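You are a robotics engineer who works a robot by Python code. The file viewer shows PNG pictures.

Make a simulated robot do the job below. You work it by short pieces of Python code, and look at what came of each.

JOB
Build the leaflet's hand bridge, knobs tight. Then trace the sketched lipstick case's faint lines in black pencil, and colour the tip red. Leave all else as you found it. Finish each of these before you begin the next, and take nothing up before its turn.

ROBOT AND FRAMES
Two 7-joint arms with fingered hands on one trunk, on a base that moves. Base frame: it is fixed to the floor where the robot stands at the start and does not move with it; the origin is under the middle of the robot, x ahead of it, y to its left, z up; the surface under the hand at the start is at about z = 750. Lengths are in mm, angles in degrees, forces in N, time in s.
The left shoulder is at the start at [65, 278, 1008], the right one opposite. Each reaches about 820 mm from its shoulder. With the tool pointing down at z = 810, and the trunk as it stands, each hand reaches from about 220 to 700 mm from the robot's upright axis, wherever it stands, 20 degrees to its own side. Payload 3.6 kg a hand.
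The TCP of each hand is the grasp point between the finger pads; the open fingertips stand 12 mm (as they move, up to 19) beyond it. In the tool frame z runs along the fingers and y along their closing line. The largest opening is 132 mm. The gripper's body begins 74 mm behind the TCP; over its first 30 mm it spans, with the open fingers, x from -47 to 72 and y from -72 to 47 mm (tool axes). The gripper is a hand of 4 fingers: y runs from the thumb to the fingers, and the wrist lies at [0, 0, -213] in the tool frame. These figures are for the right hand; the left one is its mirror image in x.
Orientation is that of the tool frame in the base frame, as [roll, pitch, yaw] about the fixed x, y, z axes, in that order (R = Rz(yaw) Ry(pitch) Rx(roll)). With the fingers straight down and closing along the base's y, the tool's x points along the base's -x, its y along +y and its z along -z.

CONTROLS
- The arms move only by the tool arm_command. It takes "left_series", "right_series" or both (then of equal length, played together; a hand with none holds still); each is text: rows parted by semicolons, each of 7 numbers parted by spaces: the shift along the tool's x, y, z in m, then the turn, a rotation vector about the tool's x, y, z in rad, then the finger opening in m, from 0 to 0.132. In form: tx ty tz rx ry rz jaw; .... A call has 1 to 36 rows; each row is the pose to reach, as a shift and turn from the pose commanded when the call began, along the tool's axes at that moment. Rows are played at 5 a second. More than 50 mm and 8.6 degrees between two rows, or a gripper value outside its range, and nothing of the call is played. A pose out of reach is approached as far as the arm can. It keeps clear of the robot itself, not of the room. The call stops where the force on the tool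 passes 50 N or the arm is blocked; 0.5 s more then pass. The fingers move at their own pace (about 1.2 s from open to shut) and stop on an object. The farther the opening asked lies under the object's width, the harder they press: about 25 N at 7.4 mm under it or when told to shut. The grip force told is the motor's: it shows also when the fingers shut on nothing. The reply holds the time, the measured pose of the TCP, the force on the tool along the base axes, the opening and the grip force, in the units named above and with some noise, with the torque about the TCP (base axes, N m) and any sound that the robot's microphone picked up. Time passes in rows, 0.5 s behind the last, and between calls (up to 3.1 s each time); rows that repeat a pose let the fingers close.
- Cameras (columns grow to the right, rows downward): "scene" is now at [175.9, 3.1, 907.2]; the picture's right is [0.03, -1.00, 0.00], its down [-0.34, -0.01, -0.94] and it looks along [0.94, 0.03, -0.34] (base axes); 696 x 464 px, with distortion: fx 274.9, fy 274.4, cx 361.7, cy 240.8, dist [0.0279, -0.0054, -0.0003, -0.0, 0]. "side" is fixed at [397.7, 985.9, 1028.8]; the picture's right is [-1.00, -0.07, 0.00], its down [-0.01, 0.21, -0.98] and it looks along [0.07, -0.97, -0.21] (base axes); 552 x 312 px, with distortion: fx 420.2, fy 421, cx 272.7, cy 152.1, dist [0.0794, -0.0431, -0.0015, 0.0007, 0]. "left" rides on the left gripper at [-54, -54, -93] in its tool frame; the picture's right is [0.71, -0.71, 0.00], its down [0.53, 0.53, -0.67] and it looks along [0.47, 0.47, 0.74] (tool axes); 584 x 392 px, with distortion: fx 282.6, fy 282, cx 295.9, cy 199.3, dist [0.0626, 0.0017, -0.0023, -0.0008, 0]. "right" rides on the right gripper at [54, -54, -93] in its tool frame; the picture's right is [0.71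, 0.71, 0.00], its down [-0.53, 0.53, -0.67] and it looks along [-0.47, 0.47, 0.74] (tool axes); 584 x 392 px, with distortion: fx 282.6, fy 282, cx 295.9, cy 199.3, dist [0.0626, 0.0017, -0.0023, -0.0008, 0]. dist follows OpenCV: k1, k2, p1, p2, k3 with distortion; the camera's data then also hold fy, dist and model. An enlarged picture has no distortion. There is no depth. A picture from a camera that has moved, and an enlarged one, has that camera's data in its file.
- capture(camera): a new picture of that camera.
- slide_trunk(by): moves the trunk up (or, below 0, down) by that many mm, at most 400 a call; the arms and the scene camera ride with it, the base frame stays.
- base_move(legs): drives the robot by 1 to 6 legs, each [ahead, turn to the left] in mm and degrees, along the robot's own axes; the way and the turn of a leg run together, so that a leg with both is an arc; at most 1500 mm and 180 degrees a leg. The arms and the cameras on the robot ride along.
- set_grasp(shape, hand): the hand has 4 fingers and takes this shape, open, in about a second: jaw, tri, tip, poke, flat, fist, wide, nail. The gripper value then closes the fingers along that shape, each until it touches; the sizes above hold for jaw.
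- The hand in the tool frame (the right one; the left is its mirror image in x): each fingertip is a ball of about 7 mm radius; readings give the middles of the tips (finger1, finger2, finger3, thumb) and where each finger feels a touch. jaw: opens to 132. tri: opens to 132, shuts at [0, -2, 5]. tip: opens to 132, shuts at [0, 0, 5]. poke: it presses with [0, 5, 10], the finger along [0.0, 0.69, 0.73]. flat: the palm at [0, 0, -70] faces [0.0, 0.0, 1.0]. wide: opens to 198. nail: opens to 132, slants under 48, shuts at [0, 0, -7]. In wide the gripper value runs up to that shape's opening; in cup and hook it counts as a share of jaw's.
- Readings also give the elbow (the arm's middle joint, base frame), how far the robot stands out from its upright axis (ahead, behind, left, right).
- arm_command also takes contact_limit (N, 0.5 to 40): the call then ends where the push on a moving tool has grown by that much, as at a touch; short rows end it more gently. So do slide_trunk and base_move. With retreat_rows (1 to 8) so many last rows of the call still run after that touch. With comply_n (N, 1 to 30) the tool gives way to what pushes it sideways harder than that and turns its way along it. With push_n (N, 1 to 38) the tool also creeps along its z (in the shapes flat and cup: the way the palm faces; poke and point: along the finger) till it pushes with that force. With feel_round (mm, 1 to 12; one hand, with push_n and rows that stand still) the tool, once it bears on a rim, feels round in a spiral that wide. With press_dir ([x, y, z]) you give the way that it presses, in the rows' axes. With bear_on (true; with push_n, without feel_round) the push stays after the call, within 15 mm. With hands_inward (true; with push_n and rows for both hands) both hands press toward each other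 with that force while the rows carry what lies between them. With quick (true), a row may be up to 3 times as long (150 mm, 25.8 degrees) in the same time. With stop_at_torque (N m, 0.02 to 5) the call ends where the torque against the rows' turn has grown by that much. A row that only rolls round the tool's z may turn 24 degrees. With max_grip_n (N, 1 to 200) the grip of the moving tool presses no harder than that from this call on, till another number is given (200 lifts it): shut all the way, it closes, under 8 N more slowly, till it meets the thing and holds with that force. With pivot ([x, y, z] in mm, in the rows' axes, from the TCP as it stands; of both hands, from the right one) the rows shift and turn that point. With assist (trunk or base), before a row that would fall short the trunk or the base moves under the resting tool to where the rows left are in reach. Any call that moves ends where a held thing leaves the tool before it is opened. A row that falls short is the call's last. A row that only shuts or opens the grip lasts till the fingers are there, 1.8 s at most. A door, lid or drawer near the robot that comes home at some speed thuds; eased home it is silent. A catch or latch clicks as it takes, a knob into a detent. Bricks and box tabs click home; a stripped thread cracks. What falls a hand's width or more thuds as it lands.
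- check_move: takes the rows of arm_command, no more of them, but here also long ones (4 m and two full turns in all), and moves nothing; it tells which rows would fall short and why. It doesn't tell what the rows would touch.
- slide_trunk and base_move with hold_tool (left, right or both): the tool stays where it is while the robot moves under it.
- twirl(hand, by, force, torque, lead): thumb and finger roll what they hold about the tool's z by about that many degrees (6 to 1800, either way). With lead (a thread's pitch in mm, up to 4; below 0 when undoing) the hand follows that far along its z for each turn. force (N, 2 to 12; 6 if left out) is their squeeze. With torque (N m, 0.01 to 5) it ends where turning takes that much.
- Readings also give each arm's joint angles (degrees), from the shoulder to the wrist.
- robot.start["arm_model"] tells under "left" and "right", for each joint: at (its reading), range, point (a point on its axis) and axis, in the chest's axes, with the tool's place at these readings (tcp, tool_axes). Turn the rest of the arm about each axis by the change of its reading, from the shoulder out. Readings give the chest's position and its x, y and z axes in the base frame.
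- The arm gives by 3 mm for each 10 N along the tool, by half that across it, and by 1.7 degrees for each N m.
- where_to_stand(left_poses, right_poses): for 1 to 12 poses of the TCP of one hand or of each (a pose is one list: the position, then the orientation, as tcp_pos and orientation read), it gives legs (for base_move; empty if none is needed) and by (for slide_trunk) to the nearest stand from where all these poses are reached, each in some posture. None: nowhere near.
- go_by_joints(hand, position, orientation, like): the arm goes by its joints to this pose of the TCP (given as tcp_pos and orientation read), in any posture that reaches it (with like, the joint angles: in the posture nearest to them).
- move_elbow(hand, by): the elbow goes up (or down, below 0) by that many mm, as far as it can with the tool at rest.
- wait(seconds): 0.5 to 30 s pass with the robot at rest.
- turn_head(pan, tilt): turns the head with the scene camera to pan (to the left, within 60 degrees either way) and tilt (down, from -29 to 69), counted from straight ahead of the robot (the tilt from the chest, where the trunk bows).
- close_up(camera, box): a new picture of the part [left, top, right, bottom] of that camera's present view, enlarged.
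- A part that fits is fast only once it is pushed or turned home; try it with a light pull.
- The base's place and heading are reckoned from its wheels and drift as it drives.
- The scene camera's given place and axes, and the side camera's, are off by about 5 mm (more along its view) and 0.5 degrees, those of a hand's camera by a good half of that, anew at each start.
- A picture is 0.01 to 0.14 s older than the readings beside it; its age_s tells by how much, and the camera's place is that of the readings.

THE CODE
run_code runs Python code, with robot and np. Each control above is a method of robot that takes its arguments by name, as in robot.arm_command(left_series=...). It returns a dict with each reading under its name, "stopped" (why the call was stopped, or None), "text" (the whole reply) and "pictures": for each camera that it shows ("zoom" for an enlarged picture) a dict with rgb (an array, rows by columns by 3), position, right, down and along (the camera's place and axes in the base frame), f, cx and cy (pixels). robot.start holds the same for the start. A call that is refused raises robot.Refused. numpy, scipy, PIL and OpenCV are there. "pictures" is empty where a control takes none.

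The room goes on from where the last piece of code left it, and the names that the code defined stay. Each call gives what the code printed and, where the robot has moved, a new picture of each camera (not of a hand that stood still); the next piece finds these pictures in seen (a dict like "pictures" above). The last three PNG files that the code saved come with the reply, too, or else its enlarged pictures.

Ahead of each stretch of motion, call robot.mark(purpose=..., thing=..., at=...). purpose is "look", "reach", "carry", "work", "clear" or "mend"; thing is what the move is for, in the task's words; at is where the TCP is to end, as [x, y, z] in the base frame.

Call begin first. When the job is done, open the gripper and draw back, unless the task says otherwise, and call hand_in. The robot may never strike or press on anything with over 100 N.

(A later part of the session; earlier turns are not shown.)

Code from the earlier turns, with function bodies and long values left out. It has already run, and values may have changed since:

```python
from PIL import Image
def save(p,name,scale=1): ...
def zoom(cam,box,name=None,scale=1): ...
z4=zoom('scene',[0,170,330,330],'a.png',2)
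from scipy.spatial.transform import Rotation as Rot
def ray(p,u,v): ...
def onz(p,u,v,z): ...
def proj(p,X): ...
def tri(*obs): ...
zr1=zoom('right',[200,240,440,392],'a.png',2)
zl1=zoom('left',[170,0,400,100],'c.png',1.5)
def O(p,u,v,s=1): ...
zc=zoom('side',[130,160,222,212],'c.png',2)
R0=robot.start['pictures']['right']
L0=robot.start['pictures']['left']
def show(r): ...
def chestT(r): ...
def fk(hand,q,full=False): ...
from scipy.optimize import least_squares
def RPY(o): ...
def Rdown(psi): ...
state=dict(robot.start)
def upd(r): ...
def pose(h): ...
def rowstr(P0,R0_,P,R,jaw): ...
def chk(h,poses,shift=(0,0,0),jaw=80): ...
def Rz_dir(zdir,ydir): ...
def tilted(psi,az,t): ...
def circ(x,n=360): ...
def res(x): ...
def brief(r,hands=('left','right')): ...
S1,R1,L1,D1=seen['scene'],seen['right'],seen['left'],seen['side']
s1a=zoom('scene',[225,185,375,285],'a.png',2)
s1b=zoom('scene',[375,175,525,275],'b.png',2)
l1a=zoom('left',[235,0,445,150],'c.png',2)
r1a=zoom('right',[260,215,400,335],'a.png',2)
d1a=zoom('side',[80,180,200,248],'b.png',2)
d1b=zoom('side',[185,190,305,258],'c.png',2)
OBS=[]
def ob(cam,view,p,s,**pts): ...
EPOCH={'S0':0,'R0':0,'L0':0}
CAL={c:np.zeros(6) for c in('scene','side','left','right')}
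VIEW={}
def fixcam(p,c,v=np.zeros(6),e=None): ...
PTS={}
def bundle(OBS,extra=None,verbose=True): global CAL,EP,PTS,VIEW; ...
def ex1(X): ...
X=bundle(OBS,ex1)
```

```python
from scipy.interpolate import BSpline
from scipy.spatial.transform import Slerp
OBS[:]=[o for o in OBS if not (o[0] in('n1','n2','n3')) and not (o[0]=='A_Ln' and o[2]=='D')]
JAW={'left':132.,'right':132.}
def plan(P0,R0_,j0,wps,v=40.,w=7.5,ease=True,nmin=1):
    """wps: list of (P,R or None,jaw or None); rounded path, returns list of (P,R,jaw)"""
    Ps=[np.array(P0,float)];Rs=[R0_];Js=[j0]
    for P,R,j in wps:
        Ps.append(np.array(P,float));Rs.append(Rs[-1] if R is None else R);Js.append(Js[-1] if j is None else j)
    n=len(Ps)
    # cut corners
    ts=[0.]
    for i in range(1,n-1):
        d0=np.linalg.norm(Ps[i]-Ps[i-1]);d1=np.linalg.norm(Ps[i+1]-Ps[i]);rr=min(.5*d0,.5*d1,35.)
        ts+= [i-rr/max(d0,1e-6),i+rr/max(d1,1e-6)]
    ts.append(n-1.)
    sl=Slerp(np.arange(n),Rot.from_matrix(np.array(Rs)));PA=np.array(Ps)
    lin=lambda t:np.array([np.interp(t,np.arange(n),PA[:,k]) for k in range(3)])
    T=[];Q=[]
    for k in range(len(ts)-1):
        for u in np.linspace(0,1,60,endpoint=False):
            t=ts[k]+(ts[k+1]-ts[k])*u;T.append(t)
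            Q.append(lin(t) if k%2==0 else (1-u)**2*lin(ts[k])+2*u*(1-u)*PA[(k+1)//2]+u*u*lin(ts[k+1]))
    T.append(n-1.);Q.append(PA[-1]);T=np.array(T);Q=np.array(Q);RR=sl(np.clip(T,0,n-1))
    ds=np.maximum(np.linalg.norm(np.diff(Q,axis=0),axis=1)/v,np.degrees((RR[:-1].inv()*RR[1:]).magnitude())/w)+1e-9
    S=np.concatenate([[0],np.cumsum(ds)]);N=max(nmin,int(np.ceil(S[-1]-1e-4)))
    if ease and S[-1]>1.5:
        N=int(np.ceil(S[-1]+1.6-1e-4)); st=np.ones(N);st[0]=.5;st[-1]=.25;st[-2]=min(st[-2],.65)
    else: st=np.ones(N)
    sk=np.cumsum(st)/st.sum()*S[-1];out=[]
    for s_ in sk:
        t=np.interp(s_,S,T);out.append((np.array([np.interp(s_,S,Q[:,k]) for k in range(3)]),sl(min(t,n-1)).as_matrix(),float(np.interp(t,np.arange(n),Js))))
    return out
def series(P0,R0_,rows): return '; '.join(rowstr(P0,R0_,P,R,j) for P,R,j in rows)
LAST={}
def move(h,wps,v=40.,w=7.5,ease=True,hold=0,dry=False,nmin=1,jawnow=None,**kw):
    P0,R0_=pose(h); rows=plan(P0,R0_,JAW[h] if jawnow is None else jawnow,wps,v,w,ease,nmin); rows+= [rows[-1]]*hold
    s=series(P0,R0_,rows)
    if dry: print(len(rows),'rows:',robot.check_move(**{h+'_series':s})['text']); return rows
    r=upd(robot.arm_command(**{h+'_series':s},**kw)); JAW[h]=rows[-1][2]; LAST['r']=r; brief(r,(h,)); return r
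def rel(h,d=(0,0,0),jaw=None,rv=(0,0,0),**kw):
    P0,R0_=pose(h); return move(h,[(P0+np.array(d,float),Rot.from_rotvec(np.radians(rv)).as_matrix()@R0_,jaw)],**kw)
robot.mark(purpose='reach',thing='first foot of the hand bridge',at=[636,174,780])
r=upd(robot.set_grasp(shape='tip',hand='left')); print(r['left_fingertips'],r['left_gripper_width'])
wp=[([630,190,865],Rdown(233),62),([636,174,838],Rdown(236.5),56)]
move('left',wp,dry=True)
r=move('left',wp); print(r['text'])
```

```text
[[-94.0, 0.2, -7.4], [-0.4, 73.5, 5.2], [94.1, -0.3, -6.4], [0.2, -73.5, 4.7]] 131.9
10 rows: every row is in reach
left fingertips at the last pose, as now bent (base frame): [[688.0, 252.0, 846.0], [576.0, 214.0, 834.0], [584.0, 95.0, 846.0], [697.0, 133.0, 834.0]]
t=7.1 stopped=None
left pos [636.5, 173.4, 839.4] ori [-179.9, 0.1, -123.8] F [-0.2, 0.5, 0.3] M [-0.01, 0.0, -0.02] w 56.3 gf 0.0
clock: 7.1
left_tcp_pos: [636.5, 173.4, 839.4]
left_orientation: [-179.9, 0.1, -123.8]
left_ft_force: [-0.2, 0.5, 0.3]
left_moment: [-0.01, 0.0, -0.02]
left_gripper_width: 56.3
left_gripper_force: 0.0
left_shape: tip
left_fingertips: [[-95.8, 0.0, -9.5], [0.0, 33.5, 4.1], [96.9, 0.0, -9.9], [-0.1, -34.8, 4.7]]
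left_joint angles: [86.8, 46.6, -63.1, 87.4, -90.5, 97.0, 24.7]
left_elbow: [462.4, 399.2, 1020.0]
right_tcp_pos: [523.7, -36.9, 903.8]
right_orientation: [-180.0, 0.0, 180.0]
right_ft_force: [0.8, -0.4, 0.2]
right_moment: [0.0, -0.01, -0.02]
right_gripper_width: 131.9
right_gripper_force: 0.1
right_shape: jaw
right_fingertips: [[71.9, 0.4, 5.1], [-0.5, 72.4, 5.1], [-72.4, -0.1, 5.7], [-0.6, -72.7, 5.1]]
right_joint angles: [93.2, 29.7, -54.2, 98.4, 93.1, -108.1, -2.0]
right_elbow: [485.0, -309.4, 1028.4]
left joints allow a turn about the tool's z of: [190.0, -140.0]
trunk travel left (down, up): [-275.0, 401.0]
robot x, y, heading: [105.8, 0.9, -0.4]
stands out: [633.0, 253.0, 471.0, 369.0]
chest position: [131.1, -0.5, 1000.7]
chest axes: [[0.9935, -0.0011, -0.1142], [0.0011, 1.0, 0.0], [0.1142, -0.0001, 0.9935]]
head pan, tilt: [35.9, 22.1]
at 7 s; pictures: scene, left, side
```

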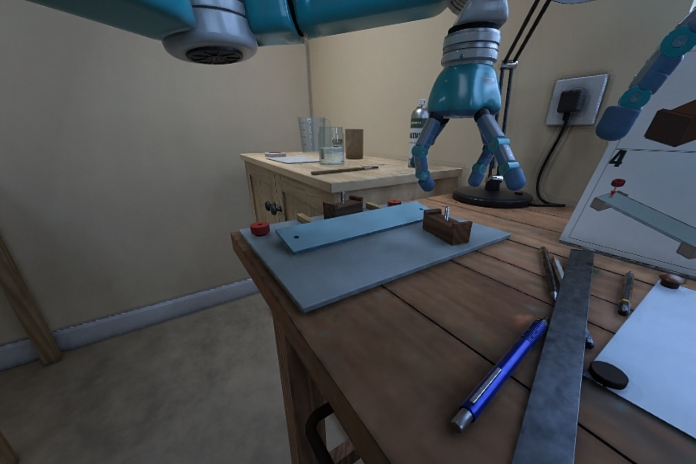

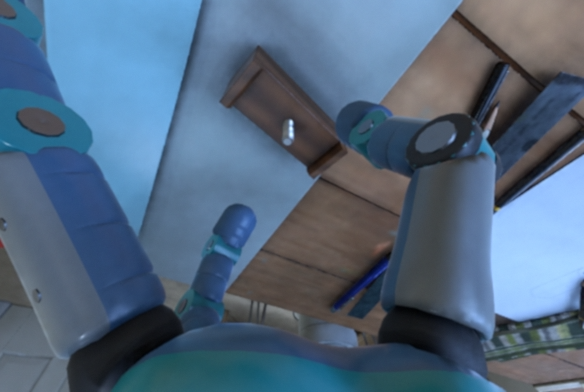

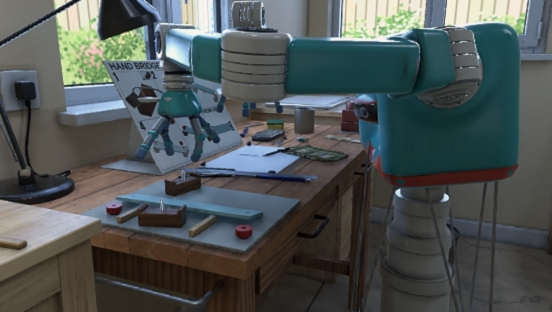

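```python
from PIL import ImageDraw
def cam(p,name): return fixcam(p,CAL[name])
def overlay(p,name,pts,fn,s=2,lines=None):
    im=Image.fromarray(p['rgb']);im=im.resize((int(im.width*s),int(im.height*s)),Image.LANCZOS);d=ImageDraw.Draw(im);q=cam(p,name)
    for k,X in pts.items():
        u,v=(proj(q,X)[0]+.5)*s-.5
        d.line([u-7,v,u-2,v],fill='yellow');d.line([u+2,v,u+7,v],fill='yellow');d.line([u,v-7,u,v-2],fill='yellow');d.line([u,v+2,u,v+7],fill='yellow');d.text((u+6,v+4),k,fill='yellow')
    for L in lines or []:
        uv=(proj(q,L)+.5)*s-.5; d.line([tuple(a) for a in uv],fill='lime')
    im.save(fn)
L2=seen['left']
l2a=zoom('left',[180,35,400,185]); overlay(l2a,'left',{k:PTS[k] for k in PTS if k[0]=='A'},'a.png')
l2b=zoom('left',[100,150,320,300]); overlay(l2b,'left',{k:PTS[k] for k in PTS if k[0] in 'mp'},'b.png')
s2a=zoom('scene',[400,140,550,250],'c.png',2)
P,R=pose('left'); print(R.T@(L2['position']-P))
```

```text
[-53.8 -52.2 -91.6]
at 7 s; pictures: a.png, b.png, c.png
```

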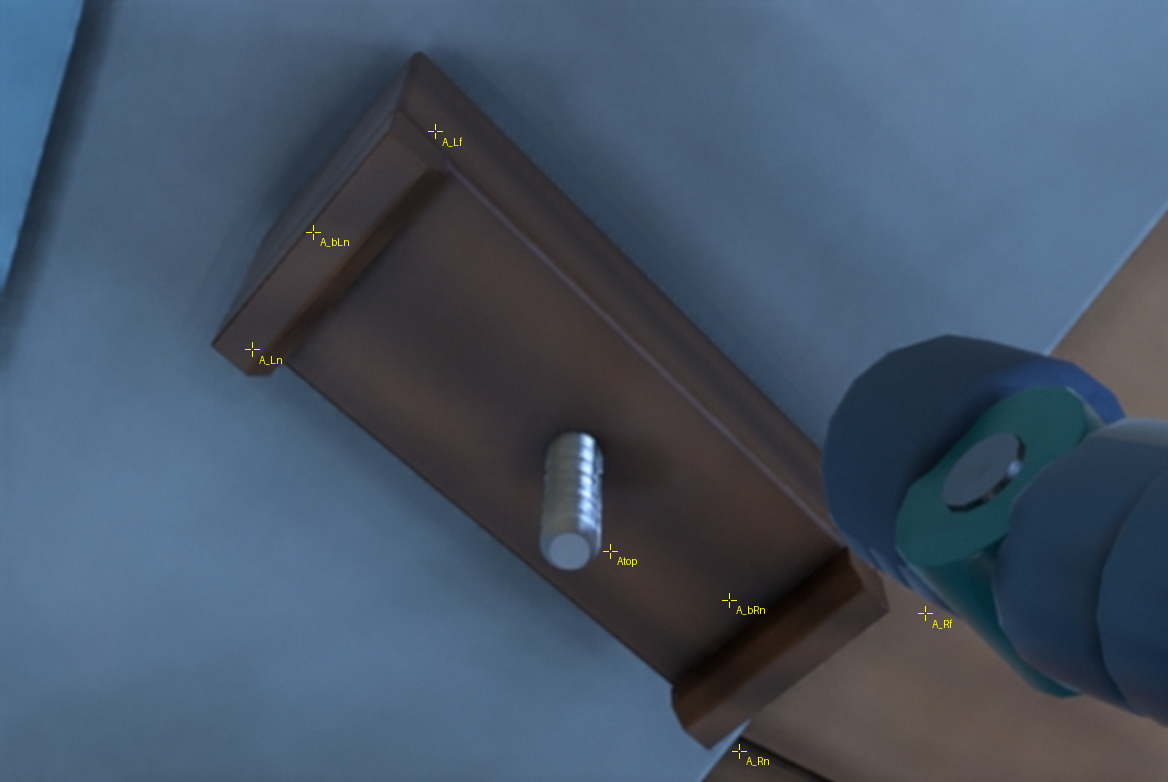

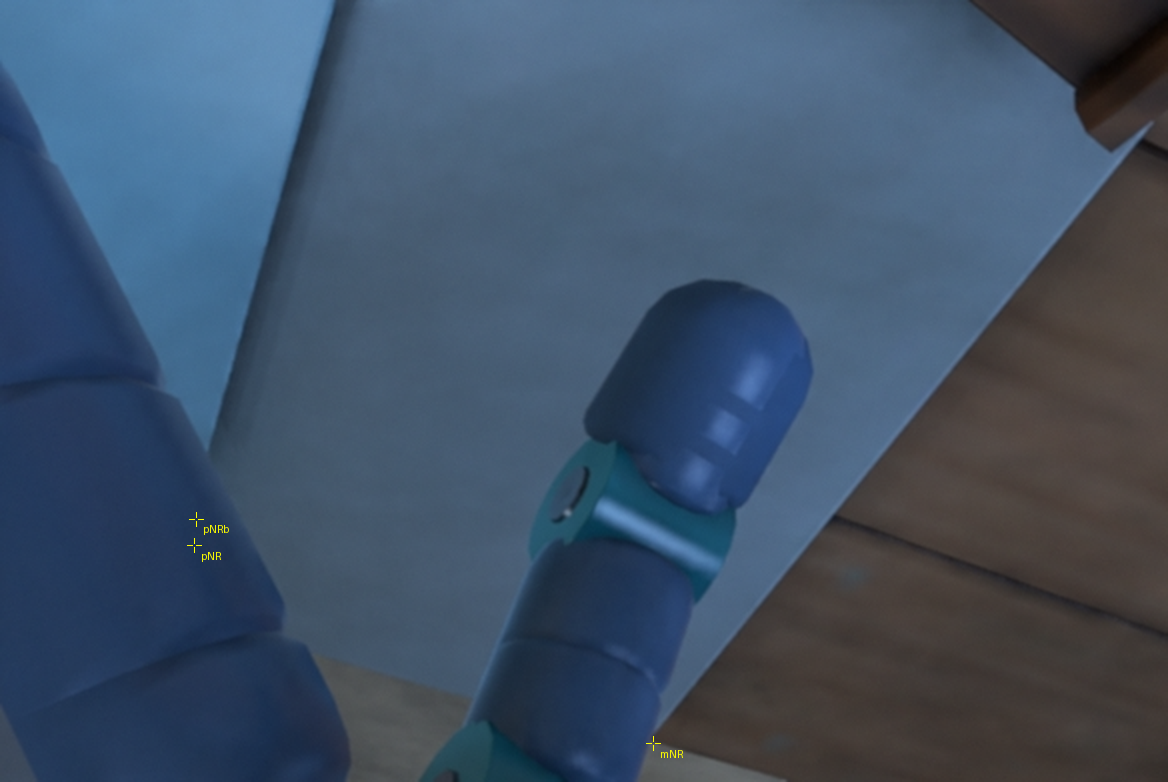

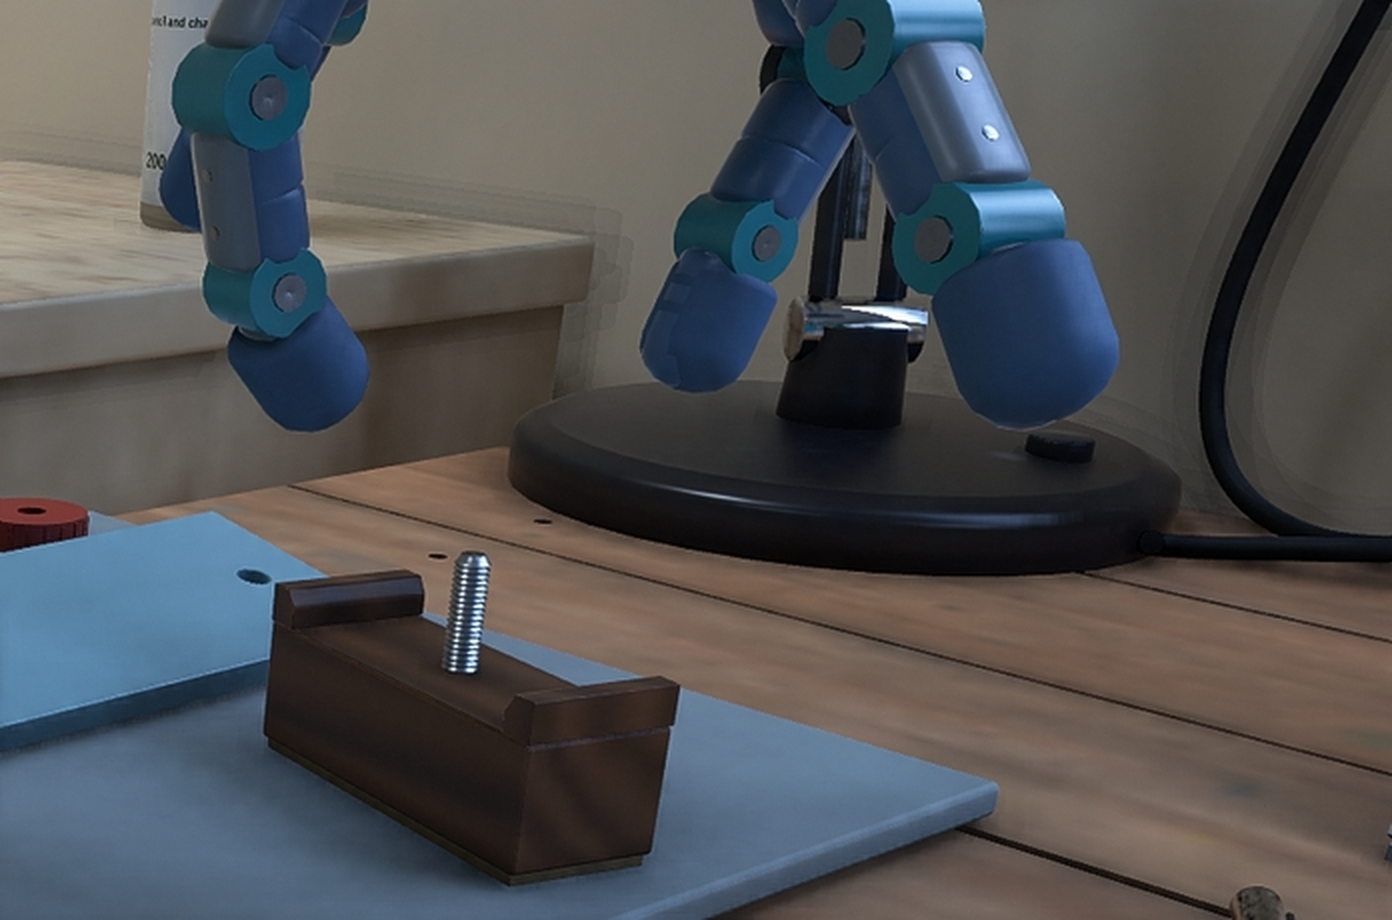

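```python
def camtool(p,P,R): return (R.T@(p['position']-P)).round(1).tolist(),(R.T@p['along']).round(4).tolist(),(R.T@p['right']).round(4).tolist()
st=robot.start
print(camtool(L0,np.array(st['left_tcp_pos']),RPY(st['left_orientation'])))
print(camtool(L1,np.array([552.2,389.8,954.6]),RPY([180,-.2,180])))
print(camtool(L2,*pose('left')))
print(camtool(R0,np.array(st['right_tcp_pos']),RPY(st['right_orientation'])))
print(camtool(R1,np.array([523.7,-36.8,903.7]),RPY([180,0,180])))
cp,cR=chestT(state);P,T=fk('left',state['left_joint angles']);print(cR@P+cp,camtool(L2,cR@P+cp,cR@T))
print(L2['position'],LAST['r']['pictures']['left']['position'],l2a['position'])
ob('left','L2',l2a,2,Atop=(569,551),A_Lf=(396,110),A_Ln=(212,344),A_Rn=(708,748),A_Rf=(888,608))
ob('scene','S2',s2a,2,Atop=(474,554),hF=(254,577),kF=(32,511),pFL=(214,512),mFR=(996,784),A_Ln=(276,583),A_Lf=(404,570),A_Rn=(530,704),A_Rf=(679,686),A_bRn=(510,885))
X=bundle(OBS,ex1)
for k in X: print(k,X[k])
print('L',np.linalg.norm(X['hN']-X['hF']))
```

```text
([-54.2, -53.3, -93.8], [0.4705, 0.4726, 0.7452], [0.7073, -0.7069, 0.0018])
([-53.6, -55.2, -92.2], [0.4718, 0.4718, 0.7449], [0.7079, -0.7063, -0.001])
([-53.8, -52.2, -91.6], [0.4734, 0.4718, 0.7438], [0.7064, -0.7078, -0.0007])
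([54.9, -52.4, -91.6], [-0.4739, 0.4722, 0.7433], [0.7058, 0.7084, -0.0001])
([54.4, -53.4, -93.1], [-0.473, 0.4712, 0.7445], [0.7058, 0.7085, -0.0001])
[634.4 172.8 842.1] ([-55.4, -53.8, -88.8], [0.473, 0.4733, 0.7431], [0.7062, -0.7079, 0.0013])
Traceback (most recent call last):
  File "code18", line 10, in <module>
    print(L2['position'],LAST['r']['pictures']['left']['position'],l2a['position'])
                         ~~~~~~~~~~~~~~~~~~~~~^^^^^^^^
KeyError: 'left'
at 7 s; pictures: none, as the robot has not moved
```

```python
print(L2['position'],l2a['position'])
ob('left','L2',l2a,2,Atop=(569,551),A_Lf=(396,110),A_Ln=(212,344),A_Rn=(708,748),A_Rf=(888,608))
ob('scene','S2',s2a,2,Atop=(474,554),hF=(254,577),kF=(32,511),pFL=(214,512),mFR=(996,784),A_Ln=(276,583),A_Lf=(404,570),A_Rn=(530,704),A_Rf=(679,686),A_bRn=(510,885))
X=bundle(OBS,ex1)
for k in X: print(k,X[k])
print('L',np.linalg.norm(X['hN']-X['hF']))
P,R=pose('left')
ft=[P+R@np.array(t) for t in state['left_fingertips']]
overlay(s2a,'scene',{'f%d'%i:t for i,t in enumerate(ft)},'a.png')
d2a=zoom('side',[130,100,230,180]); overlay(d2a,'side',{'f%d'%i:t for i,t in enumerate(ft)},'b.png')
overlay(L2,'left',{'f%d'%i:t for i,t in enumerate(ft)},'c.png')
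```

```text
[709.6 189.  931.2] [709.6 189.  931.2]
cost 29.0 epoch [0.16, -1.7, -0.03]
scene [0.74, 5.78, 0.06, 0.16, 0.16, -0.37]
side [1.24, 0.66, -1.96, -0.42, 0.14, -0.06]
left [2.35, 1.61, -1.23, -0.07, 0.07, -0.14]
right [4.18, 1.03, 7.25, 0.16, -0.07, -0.42]
{'D': [-0.0, 0.0, -0.0, 0.0, 0.0, -0.0], 'L0': [0.05, -0.23, -0.05, -0.03, -0.0, 0.01], 'L1': [0.04, 0.32, 0.06, 0.04, 0.0, -0.03], 'L2': [-0.02, -0.23, 0.06, -0.01, 0.0, 0.04], 'R0': [-0.0, 0.18, 0.07, -0.02, -0.0, 0.01], 'R1': [-0.01, -0.02, -0.09, -0.0, -0.0, -0.0], 'S0': [-0.04, -0.04, 0.03, 0.0, 0.01, 0.01], 'S1': [0.01, 0.17, -0.16, -0.0, -0.01, -0.02], 'S2': [-0.01, -0.13, 0.07, 0.0, -0.01, 0.01]}
big [('A_Lf', 'R1', [-2.3, 0.1]), ('pFR', 'D', [1.3, 1.8]), ('A_Lf', 'D', [-3.8, 0.8])]
A_Lf [666.5 197.6 789. ]
A_Ln [641.9 212.8 789.6]
A_Rf [626.  138.1 789.3]
A_Rn [602.8 153.3 789.3]
A_bLn [642.5 211.3 758.6]
A_bRn [604.5 153.2 758.6]
Atop [633.8 175.4 802.6]
B1 [584.6 365.  789.6]
Btop [620.  349.7 802.6]
bat1a [556.  398.4 770.5]
bat1b [565.1 395.5 770.2]
dNL [469.4 452.7 750.4]
hF [709.6 246.2 770.5]
hN [484.  317.9 770.5]
kF [720.2 306.3 773.7]
kN [480.8 390.4 773.7]
mFL [785.2 325.3 757.9]
mFR [703.8  99.8 758. ]
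mNL [473.8 434.8 758.1]
mNR [394.  210.4 758. ]
pFL [733.5 267.6 776.6]
pFR [717.  214.8 763.8]
pNL [476.4 349.4 776.2]
pNR [459.5 296.  764.1]
pNRb [460.2 297.6 758.6]
L 236.6352424811039
at 7 s; pictures: a.png, b.png, c.png
```

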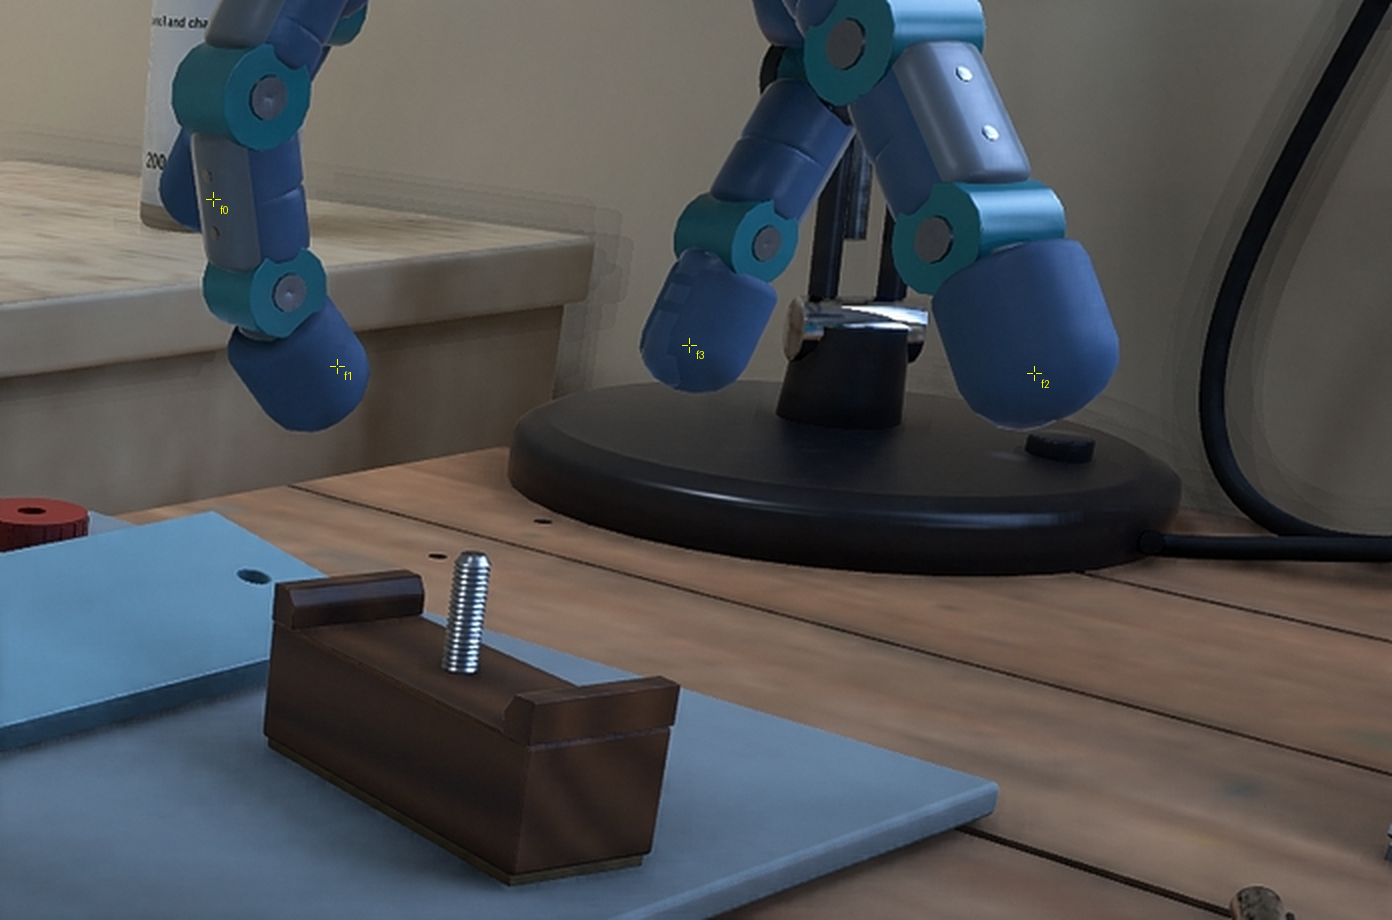

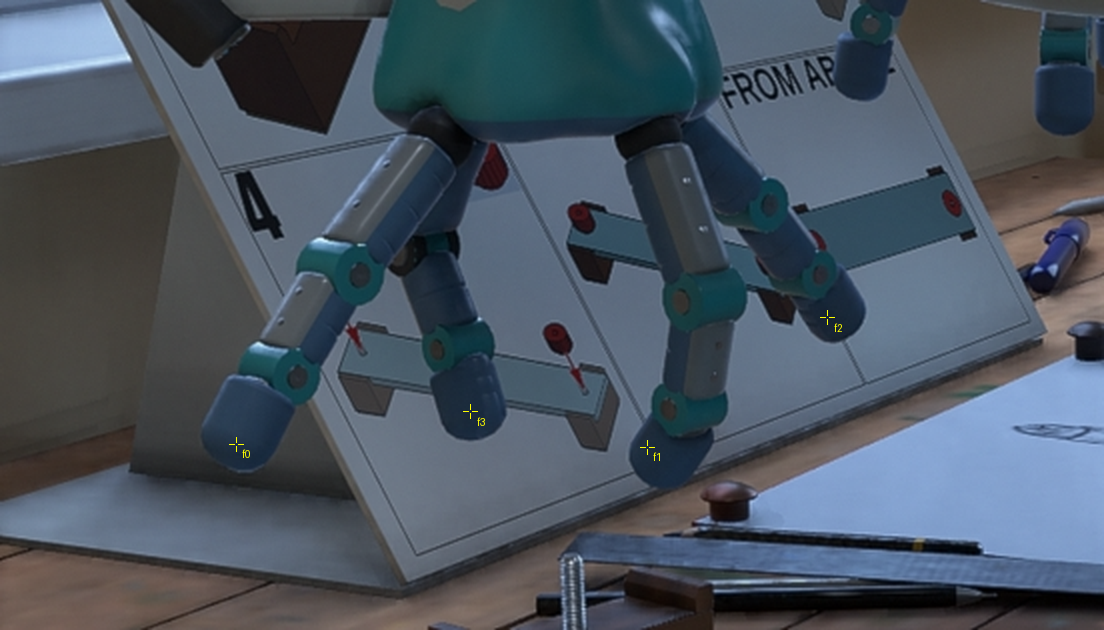

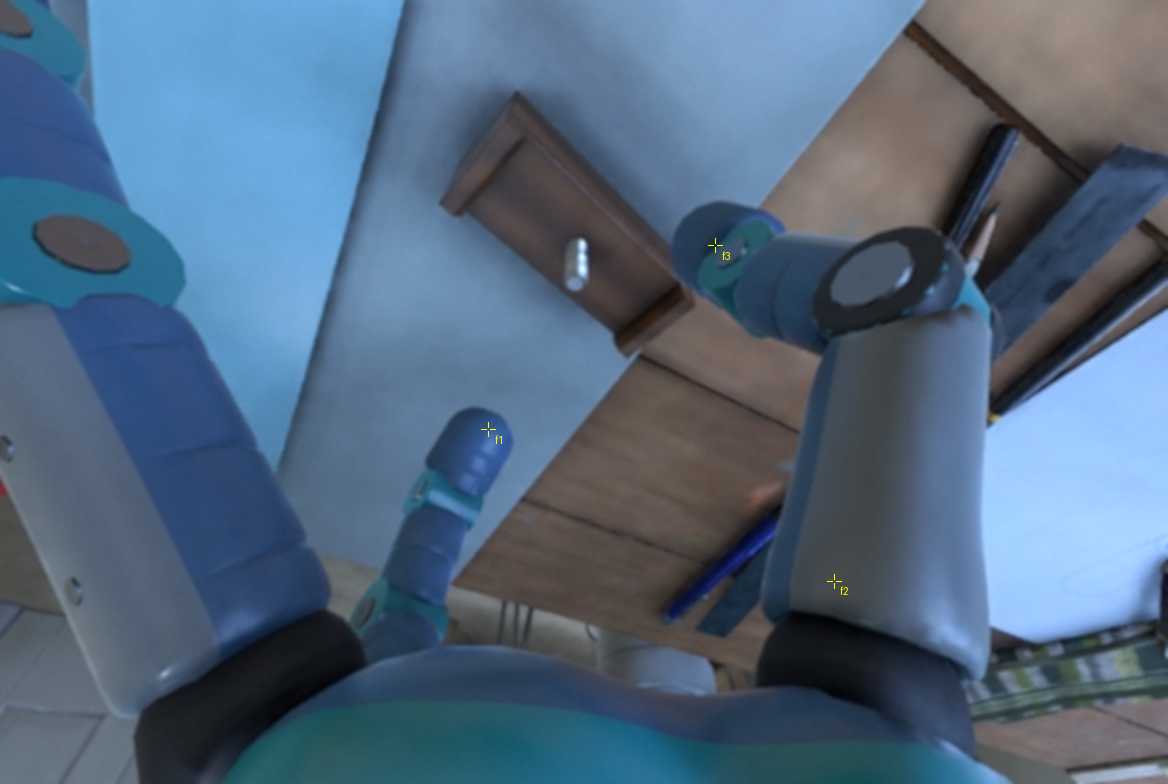

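```python
CT={'left':(np.array([-53.9,-53.7,-92.7]),np.array([0.4719,0.4720,0.7446]),np.array([0.7071,-0.7071,0.])),
    'right':(np.array([53.9,-53.7,-92.7]),np.array([-0.4719,0.4720,0.7446]),np.array([0.7071,0.7071,0.]))}
def cpose(h,p=None):
    if p is None: p=robot.capture(camera=h)['pictures'][h]
    c,a,rt=CT[h];a=a/np.linalg.norm(a);rt=rt-a*(rt@a);rt/=np.linalg.norm(rt)
    Rc=np.stack([rt,np.cross(a,rt),a],1);Rm=np.stack([p['right'],p['down'],p['along']],1);U,_,Vt=np.linalg.svd(Rm);R=U@Vt@Rc.T
    return np.array(p['position'])-R@c,R
def move(h,wps,v=40.,w=7.5,ease=True,hold=0,dry=False,nmin=1,jawnow=None,grip=None,pre=None,**kw):
    P0,R0_=cpose(h); j0=JAW[h] if jawnow is None else jawnow; rows=[]
    if pre is not None: rows=[(P0,R0_,pre)]; j0=pre
    if wps: rows+=plan(P0,R0_,j0,wps,v,w,ease,nmin)
    if grip is not None: rows.append((rows[-1][0],rows[-1][1],grip) if rows else (P0,R0_,grip))
    rows+= [rows[-1]]*hold
    s=series(P0,R0_,rows)
    if dry: print(len(rows),'rows:',robot.check_move(**{h+'_series':s})['text']); return rows
    r=upd(robot.arm_command(**{h+'_series':s},**kw)); JAW[h]=rows[-1][2]; LAST['r']=r; brief(r,(h,))
    P,R=cpose(h); print('  cam pose',P,Rot.from_matrix(R).as_euler('xyz',degrees=True).round(2).tolist(),'| tips',r[h+'_fingertips'],{k:v_ for k,v_ in r.items() if 'touch' in k or 'sound' in k or 'feel' in k}); return r
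def rel(h,d=(0,0,0),jaw=None,rv=(0,0,0),**kw):
    P0,R0_=cpose(h); return move(h,[(P0+np.array(d,float),Rot.from_rotvec(np.radians(rv)).as_matrix()@R0_,jaw)],**kw)
print(cpose('left')[0])
r=move('left',[([634.1,175.4,810],Rdown(236.2),50),([634.1,175.4,779],None,46)],v=22,grip=0,max_grip_n=14)
print(r['text'])
```

```text
[635.1 174.  838.4]
t=9.9 stopped=None
left pos [634.5, 175.3, 779.2] ori [-179.9, 0.1, -123.8] F [-1.2, -0.6, -0.6] M [-0.02, 0.01, 0.02] w 23.0 gf 13.9
  cam pose [635.  173.7 778.6] [-179.96, 0.04, -123.76] | tips [[-88.8, -0.3, -4.0], [0.1, 16.2, 5.1], [88.5, -0.1, -2.7], [0.1, -17.7, 5.0]] {'left_touch': [None, [0.4, 13.4, 4.8], None, [-0.5, -15.3, 4.8]]}
clock: 9.9
left_tcp_pos: [634.5, 175.3, 779.2]
left_orientation: [-179.9, 0.1, -123.8]
left_ft_force: [-1.2, -0.6, -0.6]
left_moment: [-0.02, 0.01, 0.02]
left_gripper_width: 23.0
left_gripper_force: 13.9
left_shape: tip
left_fingertips: [[-88.8, -0.3, -4.0], [0.1, 16.2, 5.1], [88.5, -0.1, -2.7], [0.1, -17.7, 5.0]]
left_touch: [-, [0.4, 13.4, 4.8], -, [-0.5, -15.3, 4.8]]
left_joint angles: [81.5, 45.4, -65.8, 87.9, -95.0, 91.6, 24.5]
left_elbow: [458.9, 403.6, 988.2]
right_tcp_pos: [523.7, -36.9, 903.7]
right_orientation: [-180.0, 0.0, 180.0]
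right_ft_force: [-0.1, -0.7, -0.9]
right_moment: [0.01, -0.01, 0.01]
right_gripper_width: 131.9
right_gripper_force: 0.1
right_shape: jaw
right_fingertips: [[71.9, 0.4, 5.1], [-0.5, 72.4, 5.1], [-72.4, -0.1, 5.7], [-0.6, -72.7, 5.1]]
right_joint angles: [93.2, 29.7, -54.2, 98.4, 93.1, -108.1, -2.0]
right_elbow: [485.0, -309.4, 1028.4]
left joints allow a turn about the tool's z of: [190.0, -150.0]
trunk travel left (down, up): [-275.0, 401.0]
robot x, y, heading: [105.8, 0.9, -0.4]
stands out: [633.0, 251.0, 472.0, 369.0]
chest position: [131.1, -0.5, 1000.7]
chest axes: [[0.9934, -0.0011, -0.1143], [0.0011, 1.0, 0.0], [0.1143, -0.0001, 0.9934]]
head pan, tilt: [35.9, 22.1]
at 10 s; pictures: scene, left, side
```

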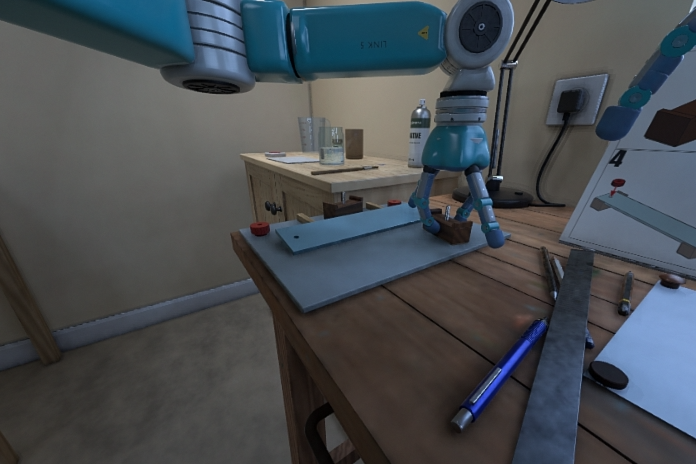

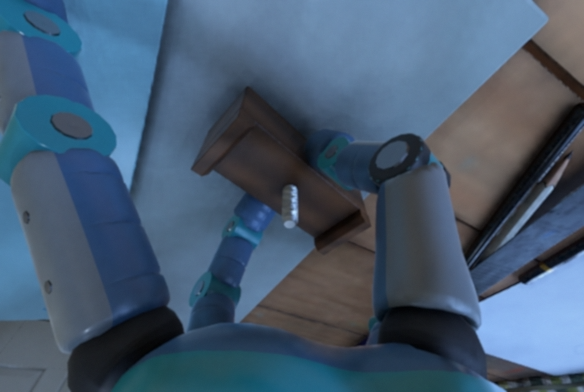

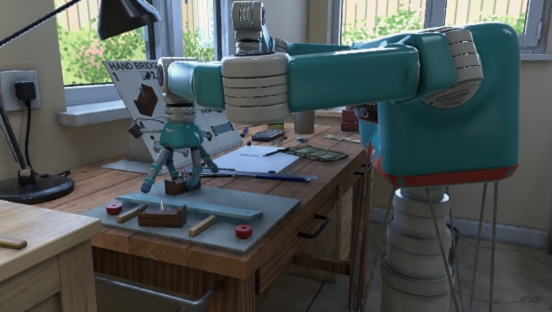

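```python
L3=seen['left']
l3a=zoom('left',[180,75,440,265]); overlay(l3a,'left',{k:PTS[k] for k in PTS if k[0]=='A'},'a.png')
l3b=zoom('left',[484,0,584,67]); overlay(l3b,'left',{k:PTS[k] for k in PTS if k[0]=='m'},'b.png',1)
s3a=zoom('scene',[400,170,530,260]); overlay(s3a,'scene',{k:PTS[k] for k in PTS if k[0] in 'Amhk'},'c.png')
```

```text
at 10 s; pictures: a.png, b.png, c.png
```

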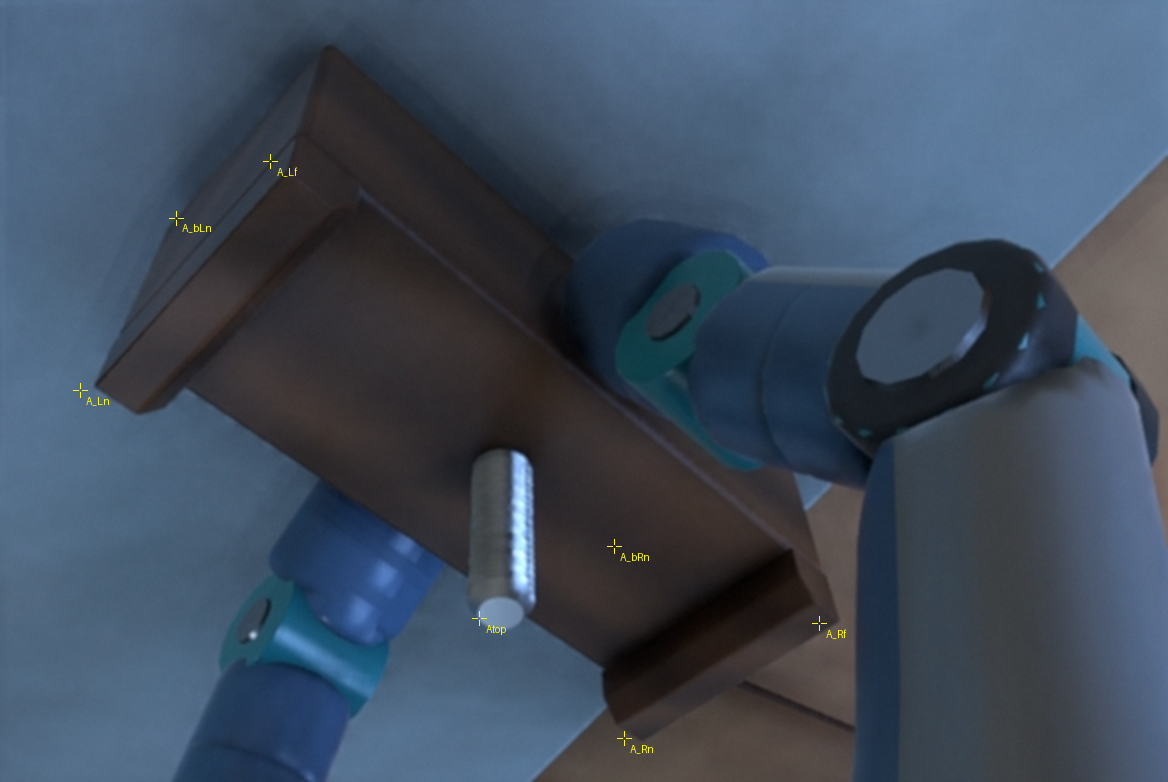

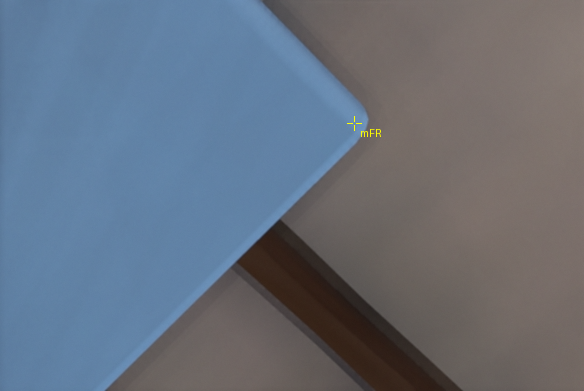

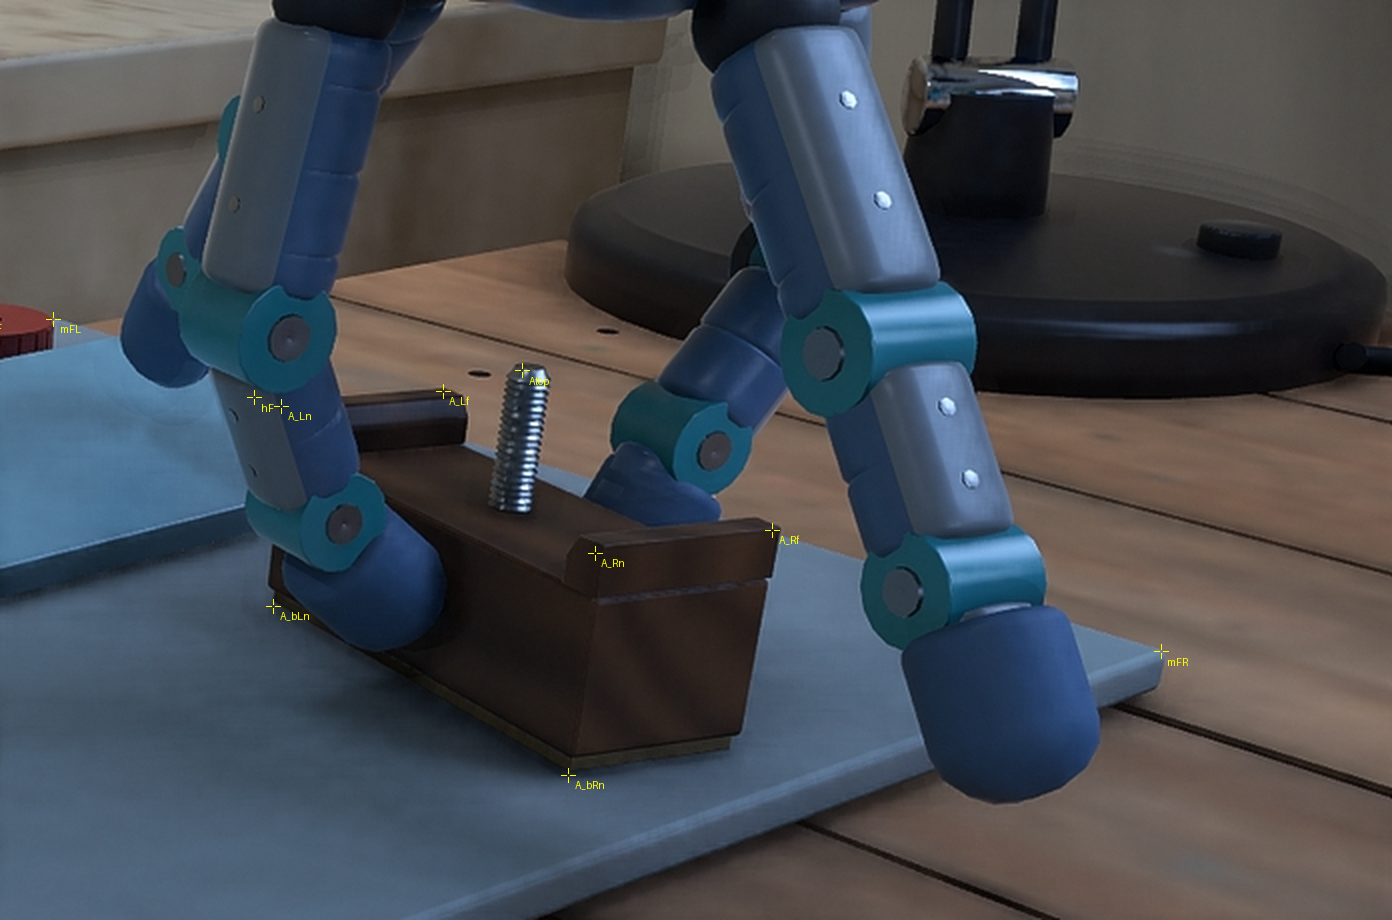

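```python
def pz(p,name,u,v,z,s=2): return onz(*O(cam(p,name),u,v,s),z)
P,R=cpose('left')
st_=pz(l3a,'left',501,613,802.6); ln=pz(l3a,'left',96,384,789.4); rn=pz(l3a,'left',638,741,789.4); rf=pz(l3a,'left',837,620,789.4)
print(st_,R.T@(st_-P),np.degrees(np.arctan2(*(ln-rn)[1::-1])),np.linalg.norm(ln-rn),np.linalg.norm(rf-rn))
yawA=np.degrees(np.arctan2(*(ln-rn)[1::-1]))
M0=PTS['mNR'].copy(); ang=-19.65; eu=np.array([np.cos(np.radians(ang)),np.sin(np.radians(ang)),0]); ev=np.array([-eu[1],eu[0],0]); ez=np.array([0,0,1.])
TA=M0+270*eu+46*ev
dR=Rot.from_euler('z',ang+90-yawA,degrees=True).as_matrix(); Rt=dR@R; Pt=TA-dR@(st_-P); Pt[2]=P[2]-0.2
print(TA,Pt)
robot.mark(purpose='carry',thing='first foot of the hand bridge',at=Pt.round().tolist())
r=move('left',[(P+[0,0,14],None,None),(Pt+[0,0,14],Rt,None),(Pt,None,None)],v=12,w=4)
l4a=zoom('left',[180,75,440,265]); overlay(l4a,'left',{'T':TA+[0,0,44.6]},'a.png')
s4a=zoom('scene',[420,170,550,260]); overlay(s4a,'scene',{'T':TA+[0,0,44.6],'mFR':PTS['mFR']},'b.png')
```

```text
[635.  173.7 802.6] [  0.  -0. -24.] 56.2305121897271 71.92332206598188 28.48603601175601
[663.7 162.9 758. ] [663.7 163.  778.4]
t=11.8 stopped=None
left pos [664.0, 164.6, 779.8] ori [179.8, 0.0, -109.7] F [0.0, -0.5, -1.0] M [0.01, -0.04, 0.01] w 22.9 gf 14.2
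  cam pose [664.3 163.9 780.1] [179.69, -0.05, -109.5] | tips [[-76.4, -0.7, 4.0], [0.1, 16.2, 5.1], [84.2, 0.0, 1.1], [0.1, -17.7, 5.0]] {'left_touch': [None, [0.1, 14.4, 5.3], None, [-0.2, -14.9, 4.6]]}
at 12 s; pictures: scene, left, side, a.png, b.png
```

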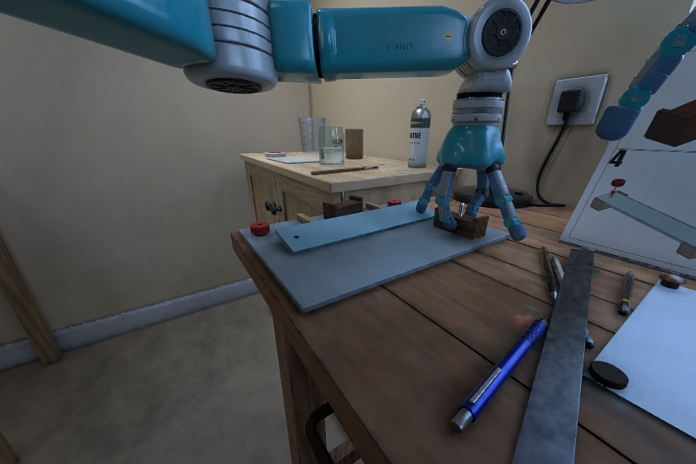

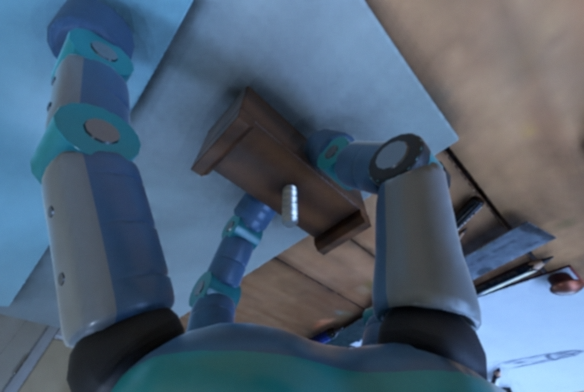

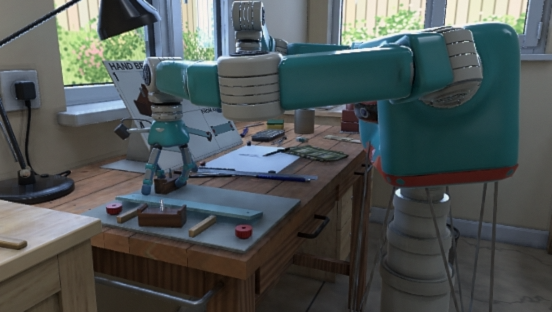

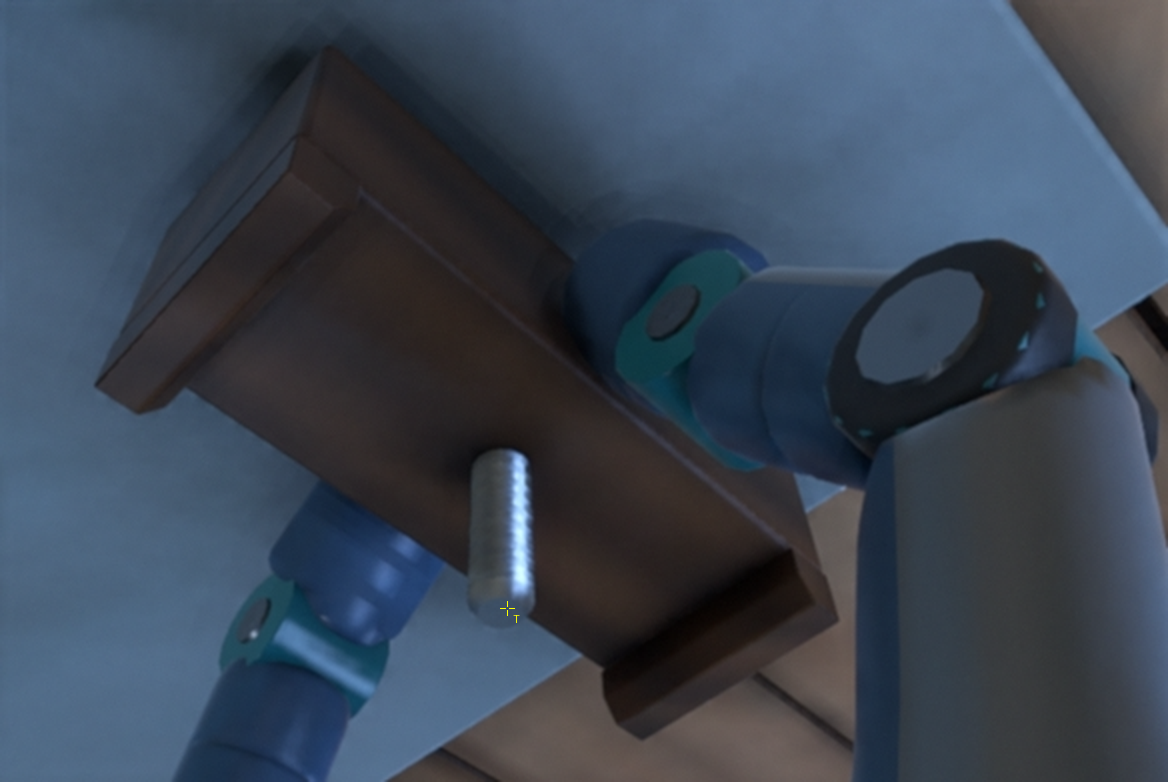

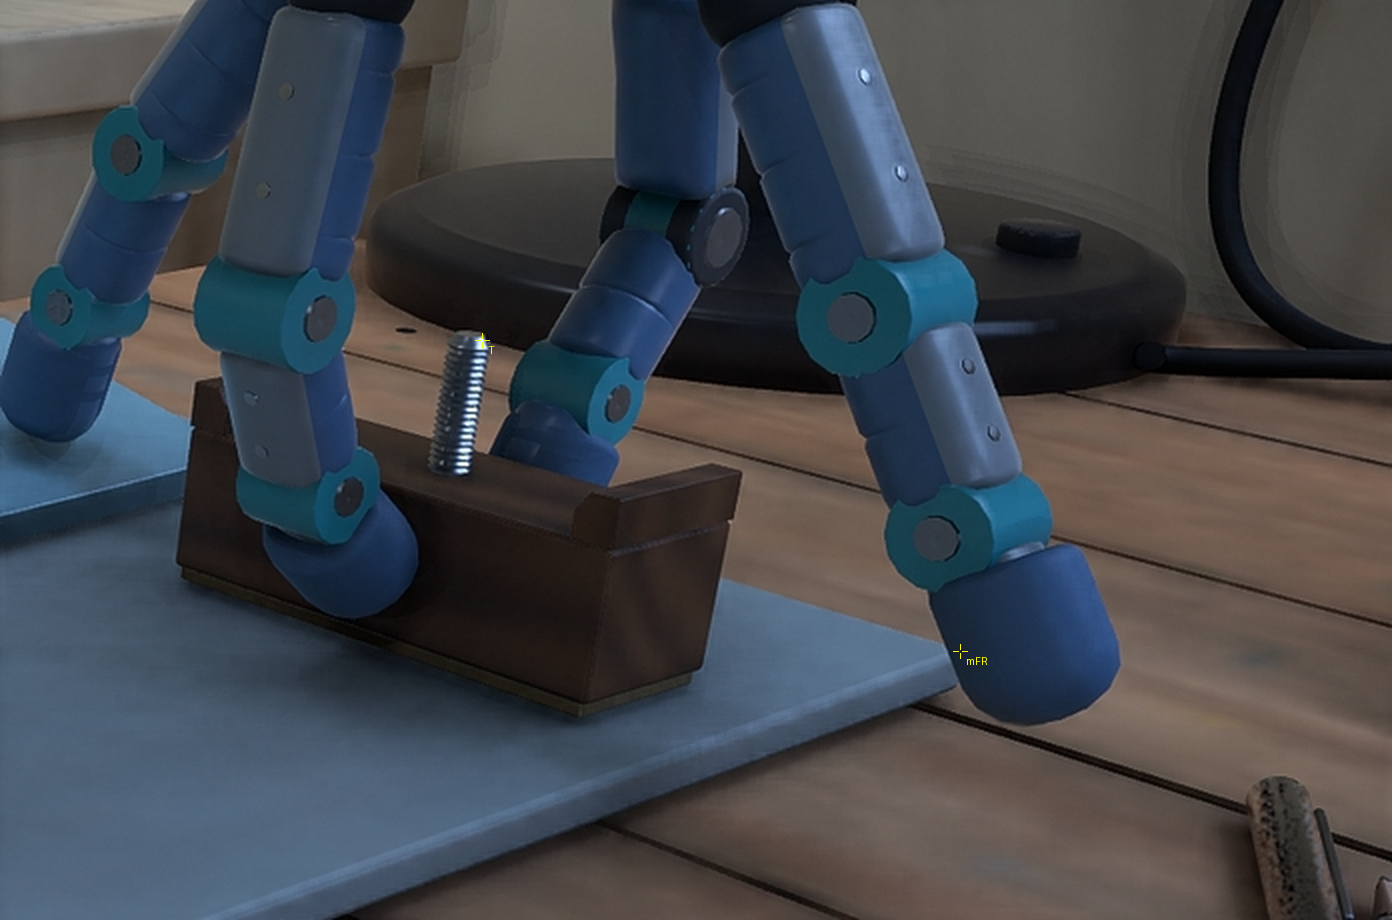

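```python
r=rel('left',[0,0,-1.4],grip=48)
print(r['left_fingertips'])
```

```text
t=13.5 stopped=None
left pos [663.9, 165.9, 778.8] ori [179.8, 0.0, -109.7] F [-0.1, -0.9, 0.2] M [-0.04, 0.01, 0.02] w 46.5 gf 0.1
  cam pose [663.7 164.3 777.7] [179.7, -0.0, -109.64] | tips [[-95.4, 0.7, -8.0], [-0.4, 31.1, 6.3], [93.7, 0.5, -7.6], [-0.5, -30.4, 5.1]] {}
[[-95.4, 0.7, -8.0], [-0.4, 31.1, 6.3], [93.7, 0.5, -7.6], [-0.5, -30.4, 5.1]]
at 13 s; pictures: scene, left, side
```

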